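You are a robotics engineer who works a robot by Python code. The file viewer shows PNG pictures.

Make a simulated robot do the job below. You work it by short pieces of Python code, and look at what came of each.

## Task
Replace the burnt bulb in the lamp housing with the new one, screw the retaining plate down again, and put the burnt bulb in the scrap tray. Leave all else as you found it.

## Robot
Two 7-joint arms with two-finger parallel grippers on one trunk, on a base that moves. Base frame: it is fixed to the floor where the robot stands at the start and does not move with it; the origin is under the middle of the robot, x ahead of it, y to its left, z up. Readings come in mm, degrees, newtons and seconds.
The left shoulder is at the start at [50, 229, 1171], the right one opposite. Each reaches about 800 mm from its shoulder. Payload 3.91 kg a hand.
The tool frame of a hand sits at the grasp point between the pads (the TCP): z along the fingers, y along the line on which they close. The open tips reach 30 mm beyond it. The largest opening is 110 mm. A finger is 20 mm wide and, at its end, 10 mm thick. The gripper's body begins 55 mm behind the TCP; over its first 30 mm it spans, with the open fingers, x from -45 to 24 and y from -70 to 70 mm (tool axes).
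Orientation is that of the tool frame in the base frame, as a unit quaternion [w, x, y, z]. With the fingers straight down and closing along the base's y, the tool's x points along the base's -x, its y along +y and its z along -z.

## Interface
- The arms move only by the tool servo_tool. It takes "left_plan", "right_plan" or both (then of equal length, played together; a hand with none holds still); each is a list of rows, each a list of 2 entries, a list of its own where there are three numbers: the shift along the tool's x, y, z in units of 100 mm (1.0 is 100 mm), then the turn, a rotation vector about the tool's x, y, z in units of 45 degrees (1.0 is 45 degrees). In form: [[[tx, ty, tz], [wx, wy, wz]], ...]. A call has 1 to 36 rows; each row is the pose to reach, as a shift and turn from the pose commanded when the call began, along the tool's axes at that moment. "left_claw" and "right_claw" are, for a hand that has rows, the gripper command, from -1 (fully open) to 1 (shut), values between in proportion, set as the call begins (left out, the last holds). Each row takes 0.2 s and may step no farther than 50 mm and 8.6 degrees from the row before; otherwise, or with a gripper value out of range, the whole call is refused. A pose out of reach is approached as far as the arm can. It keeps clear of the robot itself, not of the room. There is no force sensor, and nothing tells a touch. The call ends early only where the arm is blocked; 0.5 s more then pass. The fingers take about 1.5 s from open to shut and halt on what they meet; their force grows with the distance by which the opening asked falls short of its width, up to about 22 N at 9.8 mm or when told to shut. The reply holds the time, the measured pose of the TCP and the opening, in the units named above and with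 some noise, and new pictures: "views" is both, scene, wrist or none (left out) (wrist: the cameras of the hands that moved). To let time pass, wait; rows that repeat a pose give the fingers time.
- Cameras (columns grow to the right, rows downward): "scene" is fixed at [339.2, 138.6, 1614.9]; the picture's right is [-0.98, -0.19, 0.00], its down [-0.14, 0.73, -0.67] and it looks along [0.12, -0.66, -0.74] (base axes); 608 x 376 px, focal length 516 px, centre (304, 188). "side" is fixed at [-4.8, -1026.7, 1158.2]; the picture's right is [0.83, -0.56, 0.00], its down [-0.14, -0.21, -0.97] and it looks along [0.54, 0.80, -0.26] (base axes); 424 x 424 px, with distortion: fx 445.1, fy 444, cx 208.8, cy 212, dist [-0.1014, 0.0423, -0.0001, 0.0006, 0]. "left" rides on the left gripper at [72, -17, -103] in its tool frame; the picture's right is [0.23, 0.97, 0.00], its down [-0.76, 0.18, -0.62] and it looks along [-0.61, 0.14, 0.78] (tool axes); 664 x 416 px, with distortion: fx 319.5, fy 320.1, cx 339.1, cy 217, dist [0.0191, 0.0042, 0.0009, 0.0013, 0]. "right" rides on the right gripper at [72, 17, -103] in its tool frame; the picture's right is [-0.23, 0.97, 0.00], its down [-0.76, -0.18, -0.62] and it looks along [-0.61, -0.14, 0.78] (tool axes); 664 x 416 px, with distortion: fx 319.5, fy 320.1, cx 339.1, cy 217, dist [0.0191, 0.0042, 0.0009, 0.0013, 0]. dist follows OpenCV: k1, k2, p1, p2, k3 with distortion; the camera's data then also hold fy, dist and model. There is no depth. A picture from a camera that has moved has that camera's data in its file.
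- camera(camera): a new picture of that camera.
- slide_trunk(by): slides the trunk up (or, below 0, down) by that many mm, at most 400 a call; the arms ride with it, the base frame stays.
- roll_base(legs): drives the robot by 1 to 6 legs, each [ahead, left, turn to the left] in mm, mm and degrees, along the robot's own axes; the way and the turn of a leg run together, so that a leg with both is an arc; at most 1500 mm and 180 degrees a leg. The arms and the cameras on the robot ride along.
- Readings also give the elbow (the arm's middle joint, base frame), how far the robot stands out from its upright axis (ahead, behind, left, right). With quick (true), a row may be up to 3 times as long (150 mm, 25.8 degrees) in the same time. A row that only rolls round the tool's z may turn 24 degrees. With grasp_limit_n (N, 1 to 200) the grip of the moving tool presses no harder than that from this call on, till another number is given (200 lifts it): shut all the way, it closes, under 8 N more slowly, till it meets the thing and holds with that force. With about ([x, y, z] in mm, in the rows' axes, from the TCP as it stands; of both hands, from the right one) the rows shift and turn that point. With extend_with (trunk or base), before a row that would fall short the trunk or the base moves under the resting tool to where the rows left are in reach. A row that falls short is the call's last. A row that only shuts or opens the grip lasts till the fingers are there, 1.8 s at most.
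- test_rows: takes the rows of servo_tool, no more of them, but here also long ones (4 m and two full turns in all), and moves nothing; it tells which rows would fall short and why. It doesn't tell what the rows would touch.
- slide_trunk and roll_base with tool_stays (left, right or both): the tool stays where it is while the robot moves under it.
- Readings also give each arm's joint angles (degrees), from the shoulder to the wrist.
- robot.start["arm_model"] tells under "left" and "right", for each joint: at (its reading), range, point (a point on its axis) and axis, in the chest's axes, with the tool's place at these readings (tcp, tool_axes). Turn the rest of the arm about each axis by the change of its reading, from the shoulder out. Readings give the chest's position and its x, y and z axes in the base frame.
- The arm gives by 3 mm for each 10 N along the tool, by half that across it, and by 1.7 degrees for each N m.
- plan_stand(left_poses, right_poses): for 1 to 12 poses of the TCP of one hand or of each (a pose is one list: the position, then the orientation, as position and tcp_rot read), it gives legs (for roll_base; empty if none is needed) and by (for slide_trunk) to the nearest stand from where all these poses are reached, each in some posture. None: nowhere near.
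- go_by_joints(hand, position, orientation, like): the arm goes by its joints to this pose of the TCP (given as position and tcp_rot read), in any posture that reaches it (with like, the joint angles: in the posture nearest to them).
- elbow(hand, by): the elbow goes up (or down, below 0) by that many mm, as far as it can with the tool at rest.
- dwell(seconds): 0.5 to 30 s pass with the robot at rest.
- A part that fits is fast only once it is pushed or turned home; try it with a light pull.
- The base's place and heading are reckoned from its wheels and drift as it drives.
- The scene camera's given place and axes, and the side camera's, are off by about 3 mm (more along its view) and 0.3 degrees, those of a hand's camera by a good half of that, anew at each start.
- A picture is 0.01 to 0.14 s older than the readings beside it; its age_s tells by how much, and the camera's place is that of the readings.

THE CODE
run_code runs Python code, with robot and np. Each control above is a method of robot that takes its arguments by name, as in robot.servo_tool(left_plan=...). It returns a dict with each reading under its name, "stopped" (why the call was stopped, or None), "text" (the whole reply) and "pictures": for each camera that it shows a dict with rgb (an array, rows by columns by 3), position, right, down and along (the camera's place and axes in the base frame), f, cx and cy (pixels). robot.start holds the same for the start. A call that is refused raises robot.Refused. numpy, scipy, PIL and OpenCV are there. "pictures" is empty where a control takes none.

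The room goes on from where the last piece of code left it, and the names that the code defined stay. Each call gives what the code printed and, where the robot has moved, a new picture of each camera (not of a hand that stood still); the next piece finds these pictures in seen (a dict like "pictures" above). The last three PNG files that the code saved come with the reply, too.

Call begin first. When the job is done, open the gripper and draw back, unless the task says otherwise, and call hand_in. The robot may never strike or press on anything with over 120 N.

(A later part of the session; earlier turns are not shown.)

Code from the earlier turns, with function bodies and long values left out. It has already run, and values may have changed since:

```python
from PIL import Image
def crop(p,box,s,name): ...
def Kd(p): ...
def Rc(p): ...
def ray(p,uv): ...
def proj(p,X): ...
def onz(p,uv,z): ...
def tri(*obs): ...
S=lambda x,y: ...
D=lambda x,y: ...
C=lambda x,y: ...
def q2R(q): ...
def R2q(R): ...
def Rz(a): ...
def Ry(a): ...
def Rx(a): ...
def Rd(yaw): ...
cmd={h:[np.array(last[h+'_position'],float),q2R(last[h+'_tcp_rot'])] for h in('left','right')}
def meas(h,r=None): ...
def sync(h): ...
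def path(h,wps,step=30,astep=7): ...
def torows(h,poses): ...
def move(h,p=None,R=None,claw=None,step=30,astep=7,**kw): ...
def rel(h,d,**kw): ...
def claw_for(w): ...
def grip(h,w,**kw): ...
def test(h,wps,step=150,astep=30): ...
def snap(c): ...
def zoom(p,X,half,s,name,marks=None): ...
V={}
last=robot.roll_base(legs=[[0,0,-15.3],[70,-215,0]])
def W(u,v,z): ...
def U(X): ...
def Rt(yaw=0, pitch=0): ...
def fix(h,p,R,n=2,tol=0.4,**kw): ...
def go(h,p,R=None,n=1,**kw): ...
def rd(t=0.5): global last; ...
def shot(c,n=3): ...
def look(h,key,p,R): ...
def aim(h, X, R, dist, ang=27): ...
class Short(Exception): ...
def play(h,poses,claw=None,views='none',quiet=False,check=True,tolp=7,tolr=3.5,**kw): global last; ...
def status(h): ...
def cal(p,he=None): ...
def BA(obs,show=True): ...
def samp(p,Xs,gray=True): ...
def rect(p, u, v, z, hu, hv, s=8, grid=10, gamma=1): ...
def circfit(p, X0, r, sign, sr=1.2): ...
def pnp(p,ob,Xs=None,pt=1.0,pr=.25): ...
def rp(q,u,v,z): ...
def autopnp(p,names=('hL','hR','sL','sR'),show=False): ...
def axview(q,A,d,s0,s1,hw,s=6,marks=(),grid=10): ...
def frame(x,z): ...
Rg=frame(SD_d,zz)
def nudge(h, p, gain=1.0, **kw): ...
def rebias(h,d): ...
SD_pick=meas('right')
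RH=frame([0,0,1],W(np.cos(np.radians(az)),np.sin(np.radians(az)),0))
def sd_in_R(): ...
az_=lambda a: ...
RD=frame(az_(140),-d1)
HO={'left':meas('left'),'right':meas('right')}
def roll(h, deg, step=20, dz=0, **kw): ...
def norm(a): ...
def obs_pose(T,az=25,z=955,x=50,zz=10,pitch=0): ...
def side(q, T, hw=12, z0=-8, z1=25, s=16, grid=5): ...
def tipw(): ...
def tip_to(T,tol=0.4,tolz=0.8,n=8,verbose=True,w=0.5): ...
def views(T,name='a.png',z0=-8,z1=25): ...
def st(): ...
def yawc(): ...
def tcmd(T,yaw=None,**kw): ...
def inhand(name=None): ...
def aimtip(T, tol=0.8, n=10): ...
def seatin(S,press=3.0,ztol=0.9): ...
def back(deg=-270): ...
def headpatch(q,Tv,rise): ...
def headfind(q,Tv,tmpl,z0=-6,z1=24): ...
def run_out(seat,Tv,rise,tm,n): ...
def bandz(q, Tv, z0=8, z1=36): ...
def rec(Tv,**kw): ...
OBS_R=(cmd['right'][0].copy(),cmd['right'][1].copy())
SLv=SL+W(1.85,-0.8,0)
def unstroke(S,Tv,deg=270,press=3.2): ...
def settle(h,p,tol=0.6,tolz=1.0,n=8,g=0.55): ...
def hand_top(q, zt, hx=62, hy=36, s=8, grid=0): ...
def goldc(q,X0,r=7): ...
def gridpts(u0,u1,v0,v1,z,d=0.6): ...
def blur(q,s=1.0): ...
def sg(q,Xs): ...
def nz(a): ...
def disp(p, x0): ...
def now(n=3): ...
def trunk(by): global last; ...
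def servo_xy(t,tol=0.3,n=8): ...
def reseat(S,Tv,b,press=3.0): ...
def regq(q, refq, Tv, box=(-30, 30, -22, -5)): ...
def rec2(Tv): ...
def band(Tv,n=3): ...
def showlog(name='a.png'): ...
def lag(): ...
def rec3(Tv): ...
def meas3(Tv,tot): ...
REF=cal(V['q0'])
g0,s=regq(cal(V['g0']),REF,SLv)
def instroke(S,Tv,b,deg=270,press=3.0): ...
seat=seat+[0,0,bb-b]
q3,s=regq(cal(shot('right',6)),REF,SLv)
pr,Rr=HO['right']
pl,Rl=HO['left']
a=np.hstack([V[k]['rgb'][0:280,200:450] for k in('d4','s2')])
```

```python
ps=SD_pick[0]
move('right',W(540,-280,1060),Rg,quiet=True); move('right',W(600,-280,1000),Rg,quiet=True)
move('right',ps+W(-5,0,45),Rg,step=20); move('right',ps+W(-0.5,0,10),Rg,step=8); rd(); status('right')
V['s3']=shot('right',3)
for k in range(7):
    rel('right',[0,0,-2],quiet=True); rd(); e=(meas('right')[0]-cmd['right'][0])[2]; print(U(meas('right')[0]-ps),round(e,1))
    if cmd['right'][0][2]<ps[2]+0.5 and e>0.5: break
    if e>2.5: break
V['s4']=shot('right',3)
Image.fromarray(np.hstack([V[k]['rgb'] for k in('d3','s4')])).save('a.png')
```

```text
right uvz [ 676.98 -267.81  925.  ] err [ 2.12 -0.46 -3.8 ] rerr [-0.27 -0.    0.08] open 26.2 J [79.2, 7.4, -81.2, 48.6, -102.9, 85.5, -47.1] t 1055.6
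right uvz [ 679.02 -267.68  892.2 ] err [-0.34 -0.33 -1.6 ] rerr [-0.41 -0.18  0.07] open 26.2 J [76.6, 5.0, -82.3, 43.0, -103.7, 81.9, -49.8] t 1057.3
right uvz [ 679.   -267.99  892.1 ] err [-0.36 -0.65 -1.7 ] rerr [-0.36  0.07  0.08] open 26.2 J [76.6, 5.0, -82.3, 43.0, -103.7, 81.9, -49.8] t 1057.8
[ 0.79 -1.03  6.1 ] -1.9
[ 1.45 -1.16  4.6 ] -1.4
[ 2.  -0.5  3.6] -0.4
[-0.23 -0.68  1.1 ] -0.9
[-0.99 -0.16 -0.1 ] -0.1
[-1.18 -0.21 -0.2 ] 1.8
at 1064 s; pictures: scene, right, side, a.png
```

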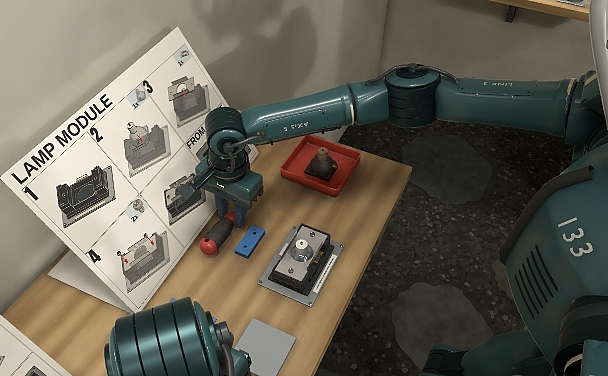

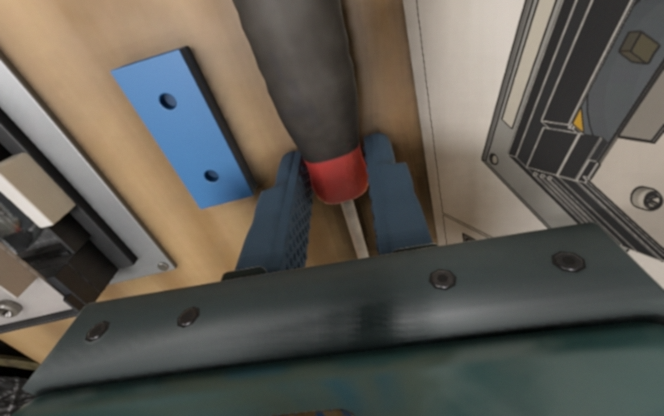

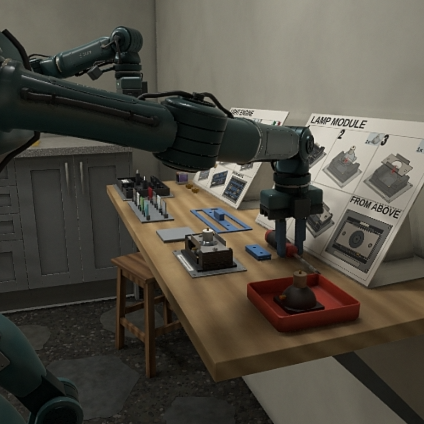

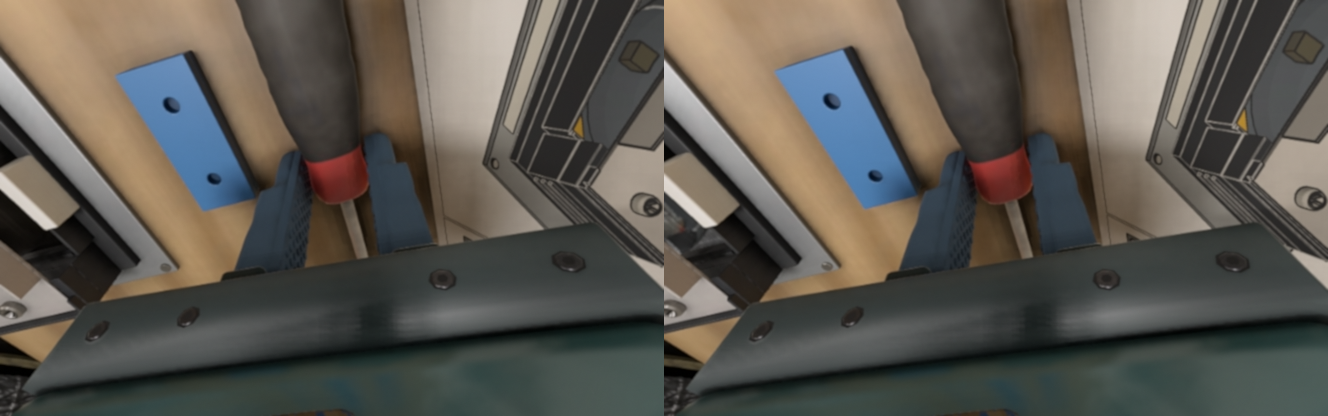

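```python
rel('right',[0,0,1.8],quiet=True); grip('right',32,quiet=True); rd(1); grip('right',44); rd(1)
rel('right',W(-3,0,40),step=8,quiet=True); move('right',W(600,-262,1000),None,quiet=True)
look('right','t0',W(520,-239,960),Rt(-90))
move('right',W(520,-270,1000),Rt(-45),claw=-1,quiet=True)
look('right','t1',W(510,-240,985),Rt(0))
Image.fromarray(np.vstack([rect(cal(V[k]),520,-240,888,40,66,8,gamma=.8,grid=0) for k in('t0','t1')])).save('a.png')
move('right',W(400,-480,1090),Rt(0)); rd(3)
sc=shot('scene',3); sd=shot('side',3)
Image.fromarray(np.hstack([V['scene0']['rgb'][100:376,100:420],sc['rgb'][100:376,100:420]])).resize((1280,552),Image.BICUBIC).save('b.png')
Image.fromarray(np.hstack([V['side0']['rgb'][160:350,100:380],sd['rgb'][160:350,100:380]])).resize((1400,475),Image.BICUBIC).save('c.png')
```

```text
right uvz [ 679.58 -268.25  882.9 ] err [ 0.22 -0.9  -0.7 ] rerr [-0.18 -0.07  0.08] open 44.5 J [75.8, 4.8, -82.6, 42.4, -103.9, 80.9, -50.1] t 1066.3
t0 [ 520.75 -241.14  960.2 ] [ 0.75 -2.14  0.2 ] [78.7, 19.6, -81.9, 94.2, -100.2, 94.9, -15.6] chest [13.7, -225.1, 1184.8]
t1 [ 510.09 -239.96  985.3 ] [0.09 0.04 0.3 ] [83.3, 20.2, -83.5, 96.9, -96.0, 95.0, -103.1] chest [13.7, -225.2, 1184.8]
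right uvz [ 399.11 -479.54 1090.7 ] err [-0.89  0.46  0.7 ] rerr [-0.08 -0.24  0.05] open 109.9 J [89.3, 70.2, -67.8, 130.2, -76.1, 106.4, -117.2] t 1079.2
at 1082 s; pictures: scene, right, side, a.png, b.png, c.png
```

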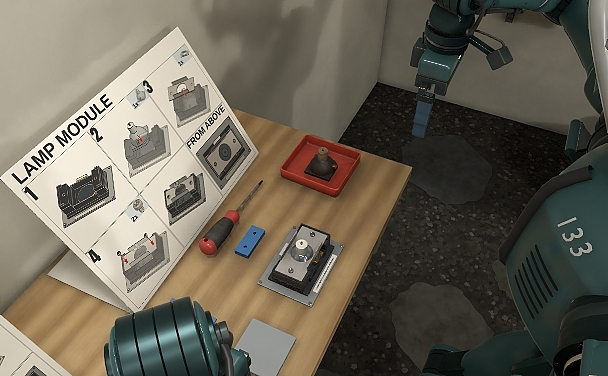

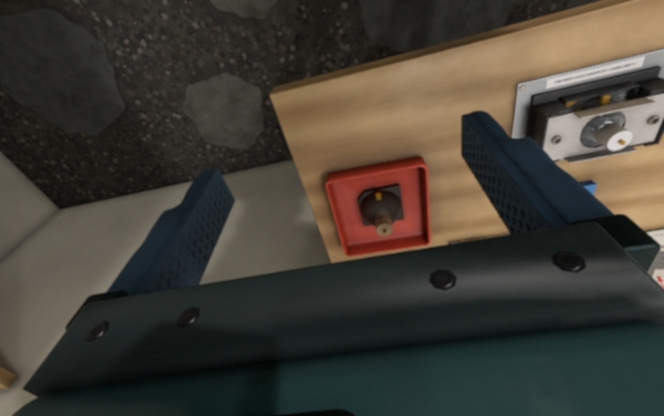

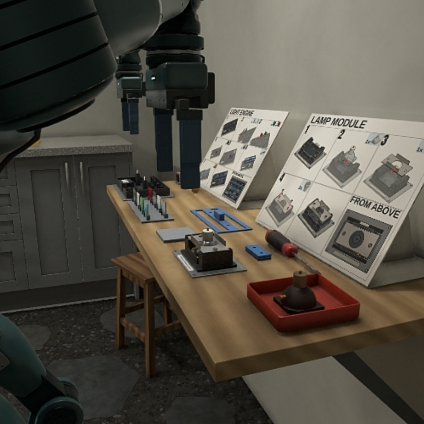

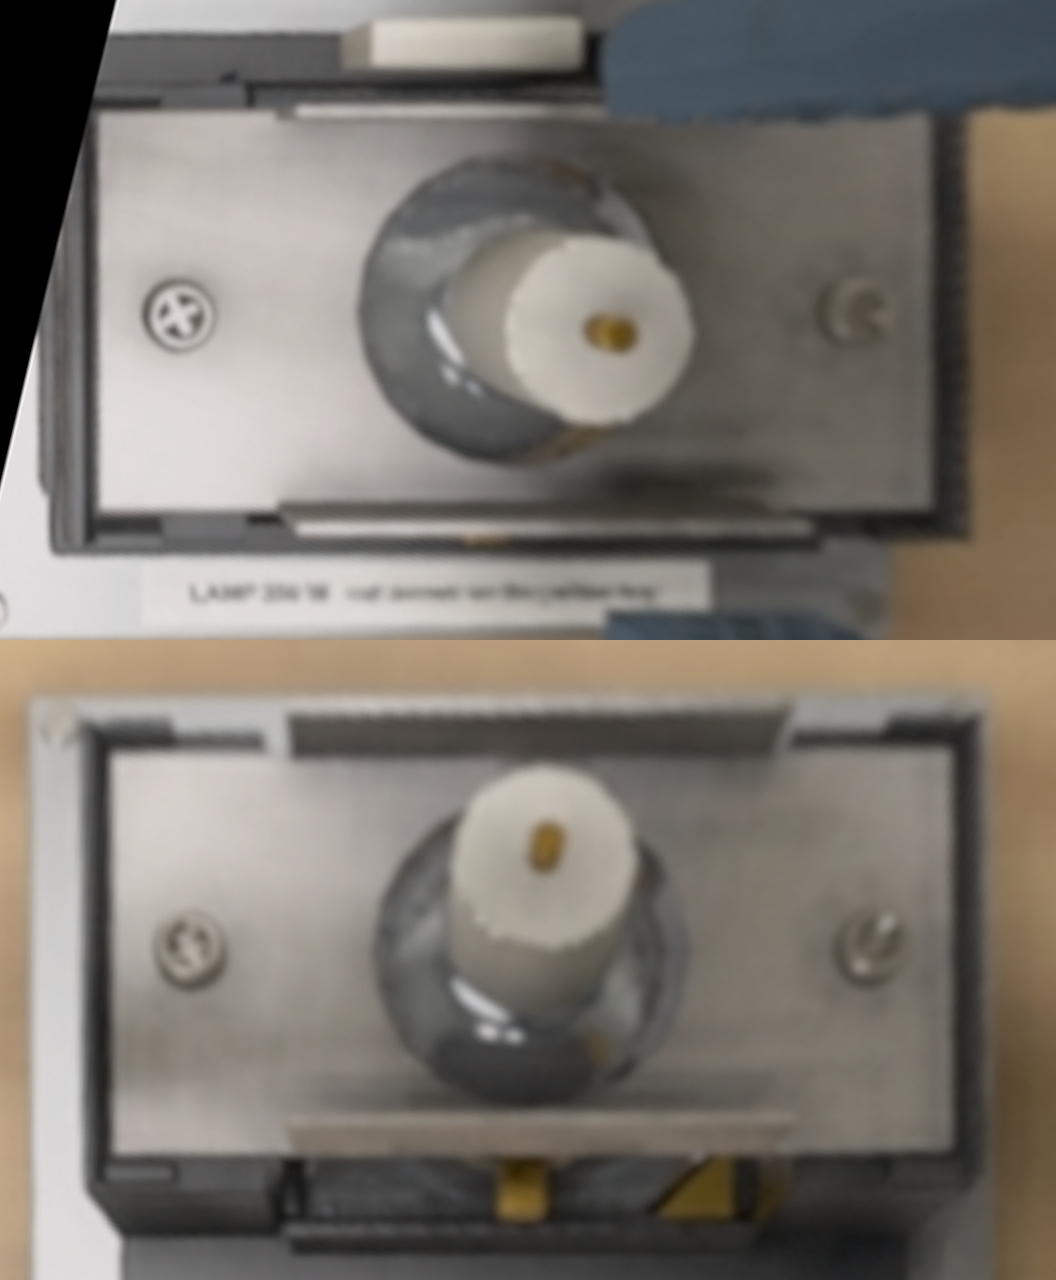

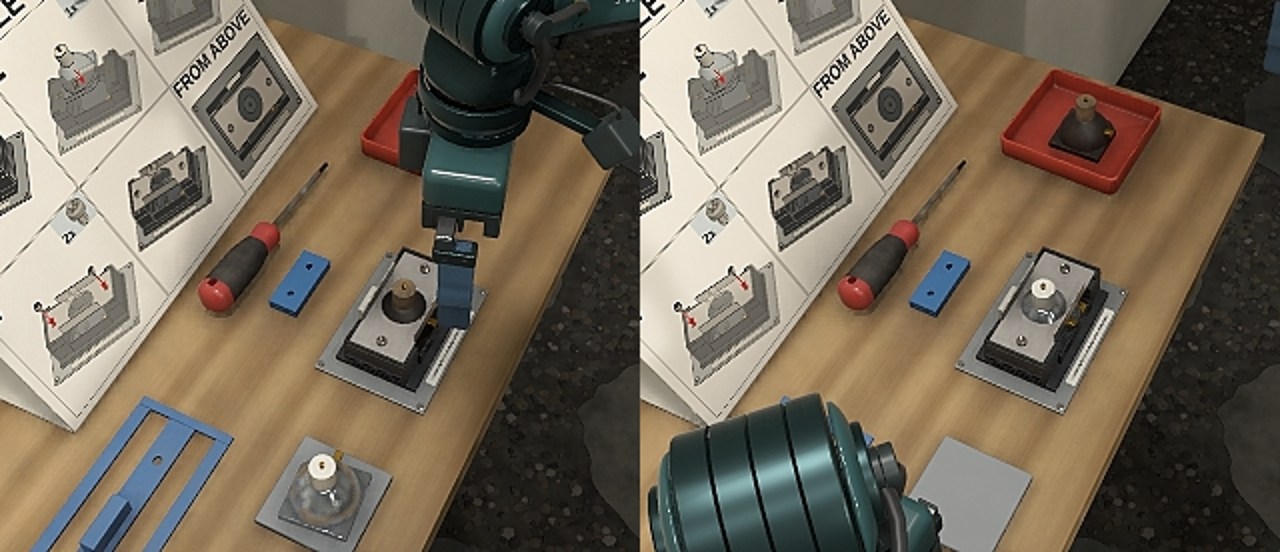

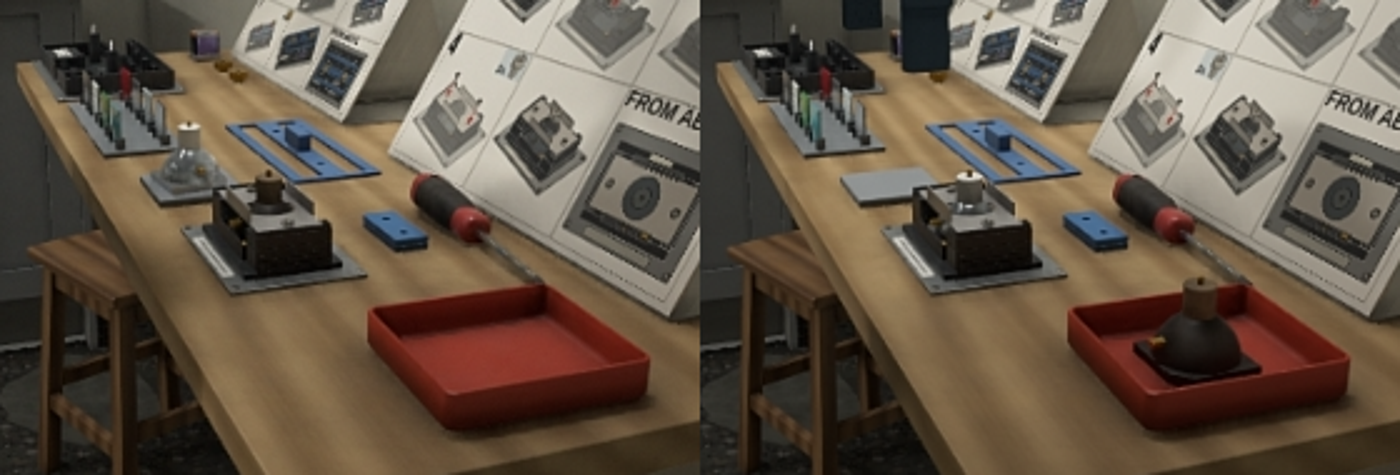

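Request:
hand_in()

```text
Handed in.
```

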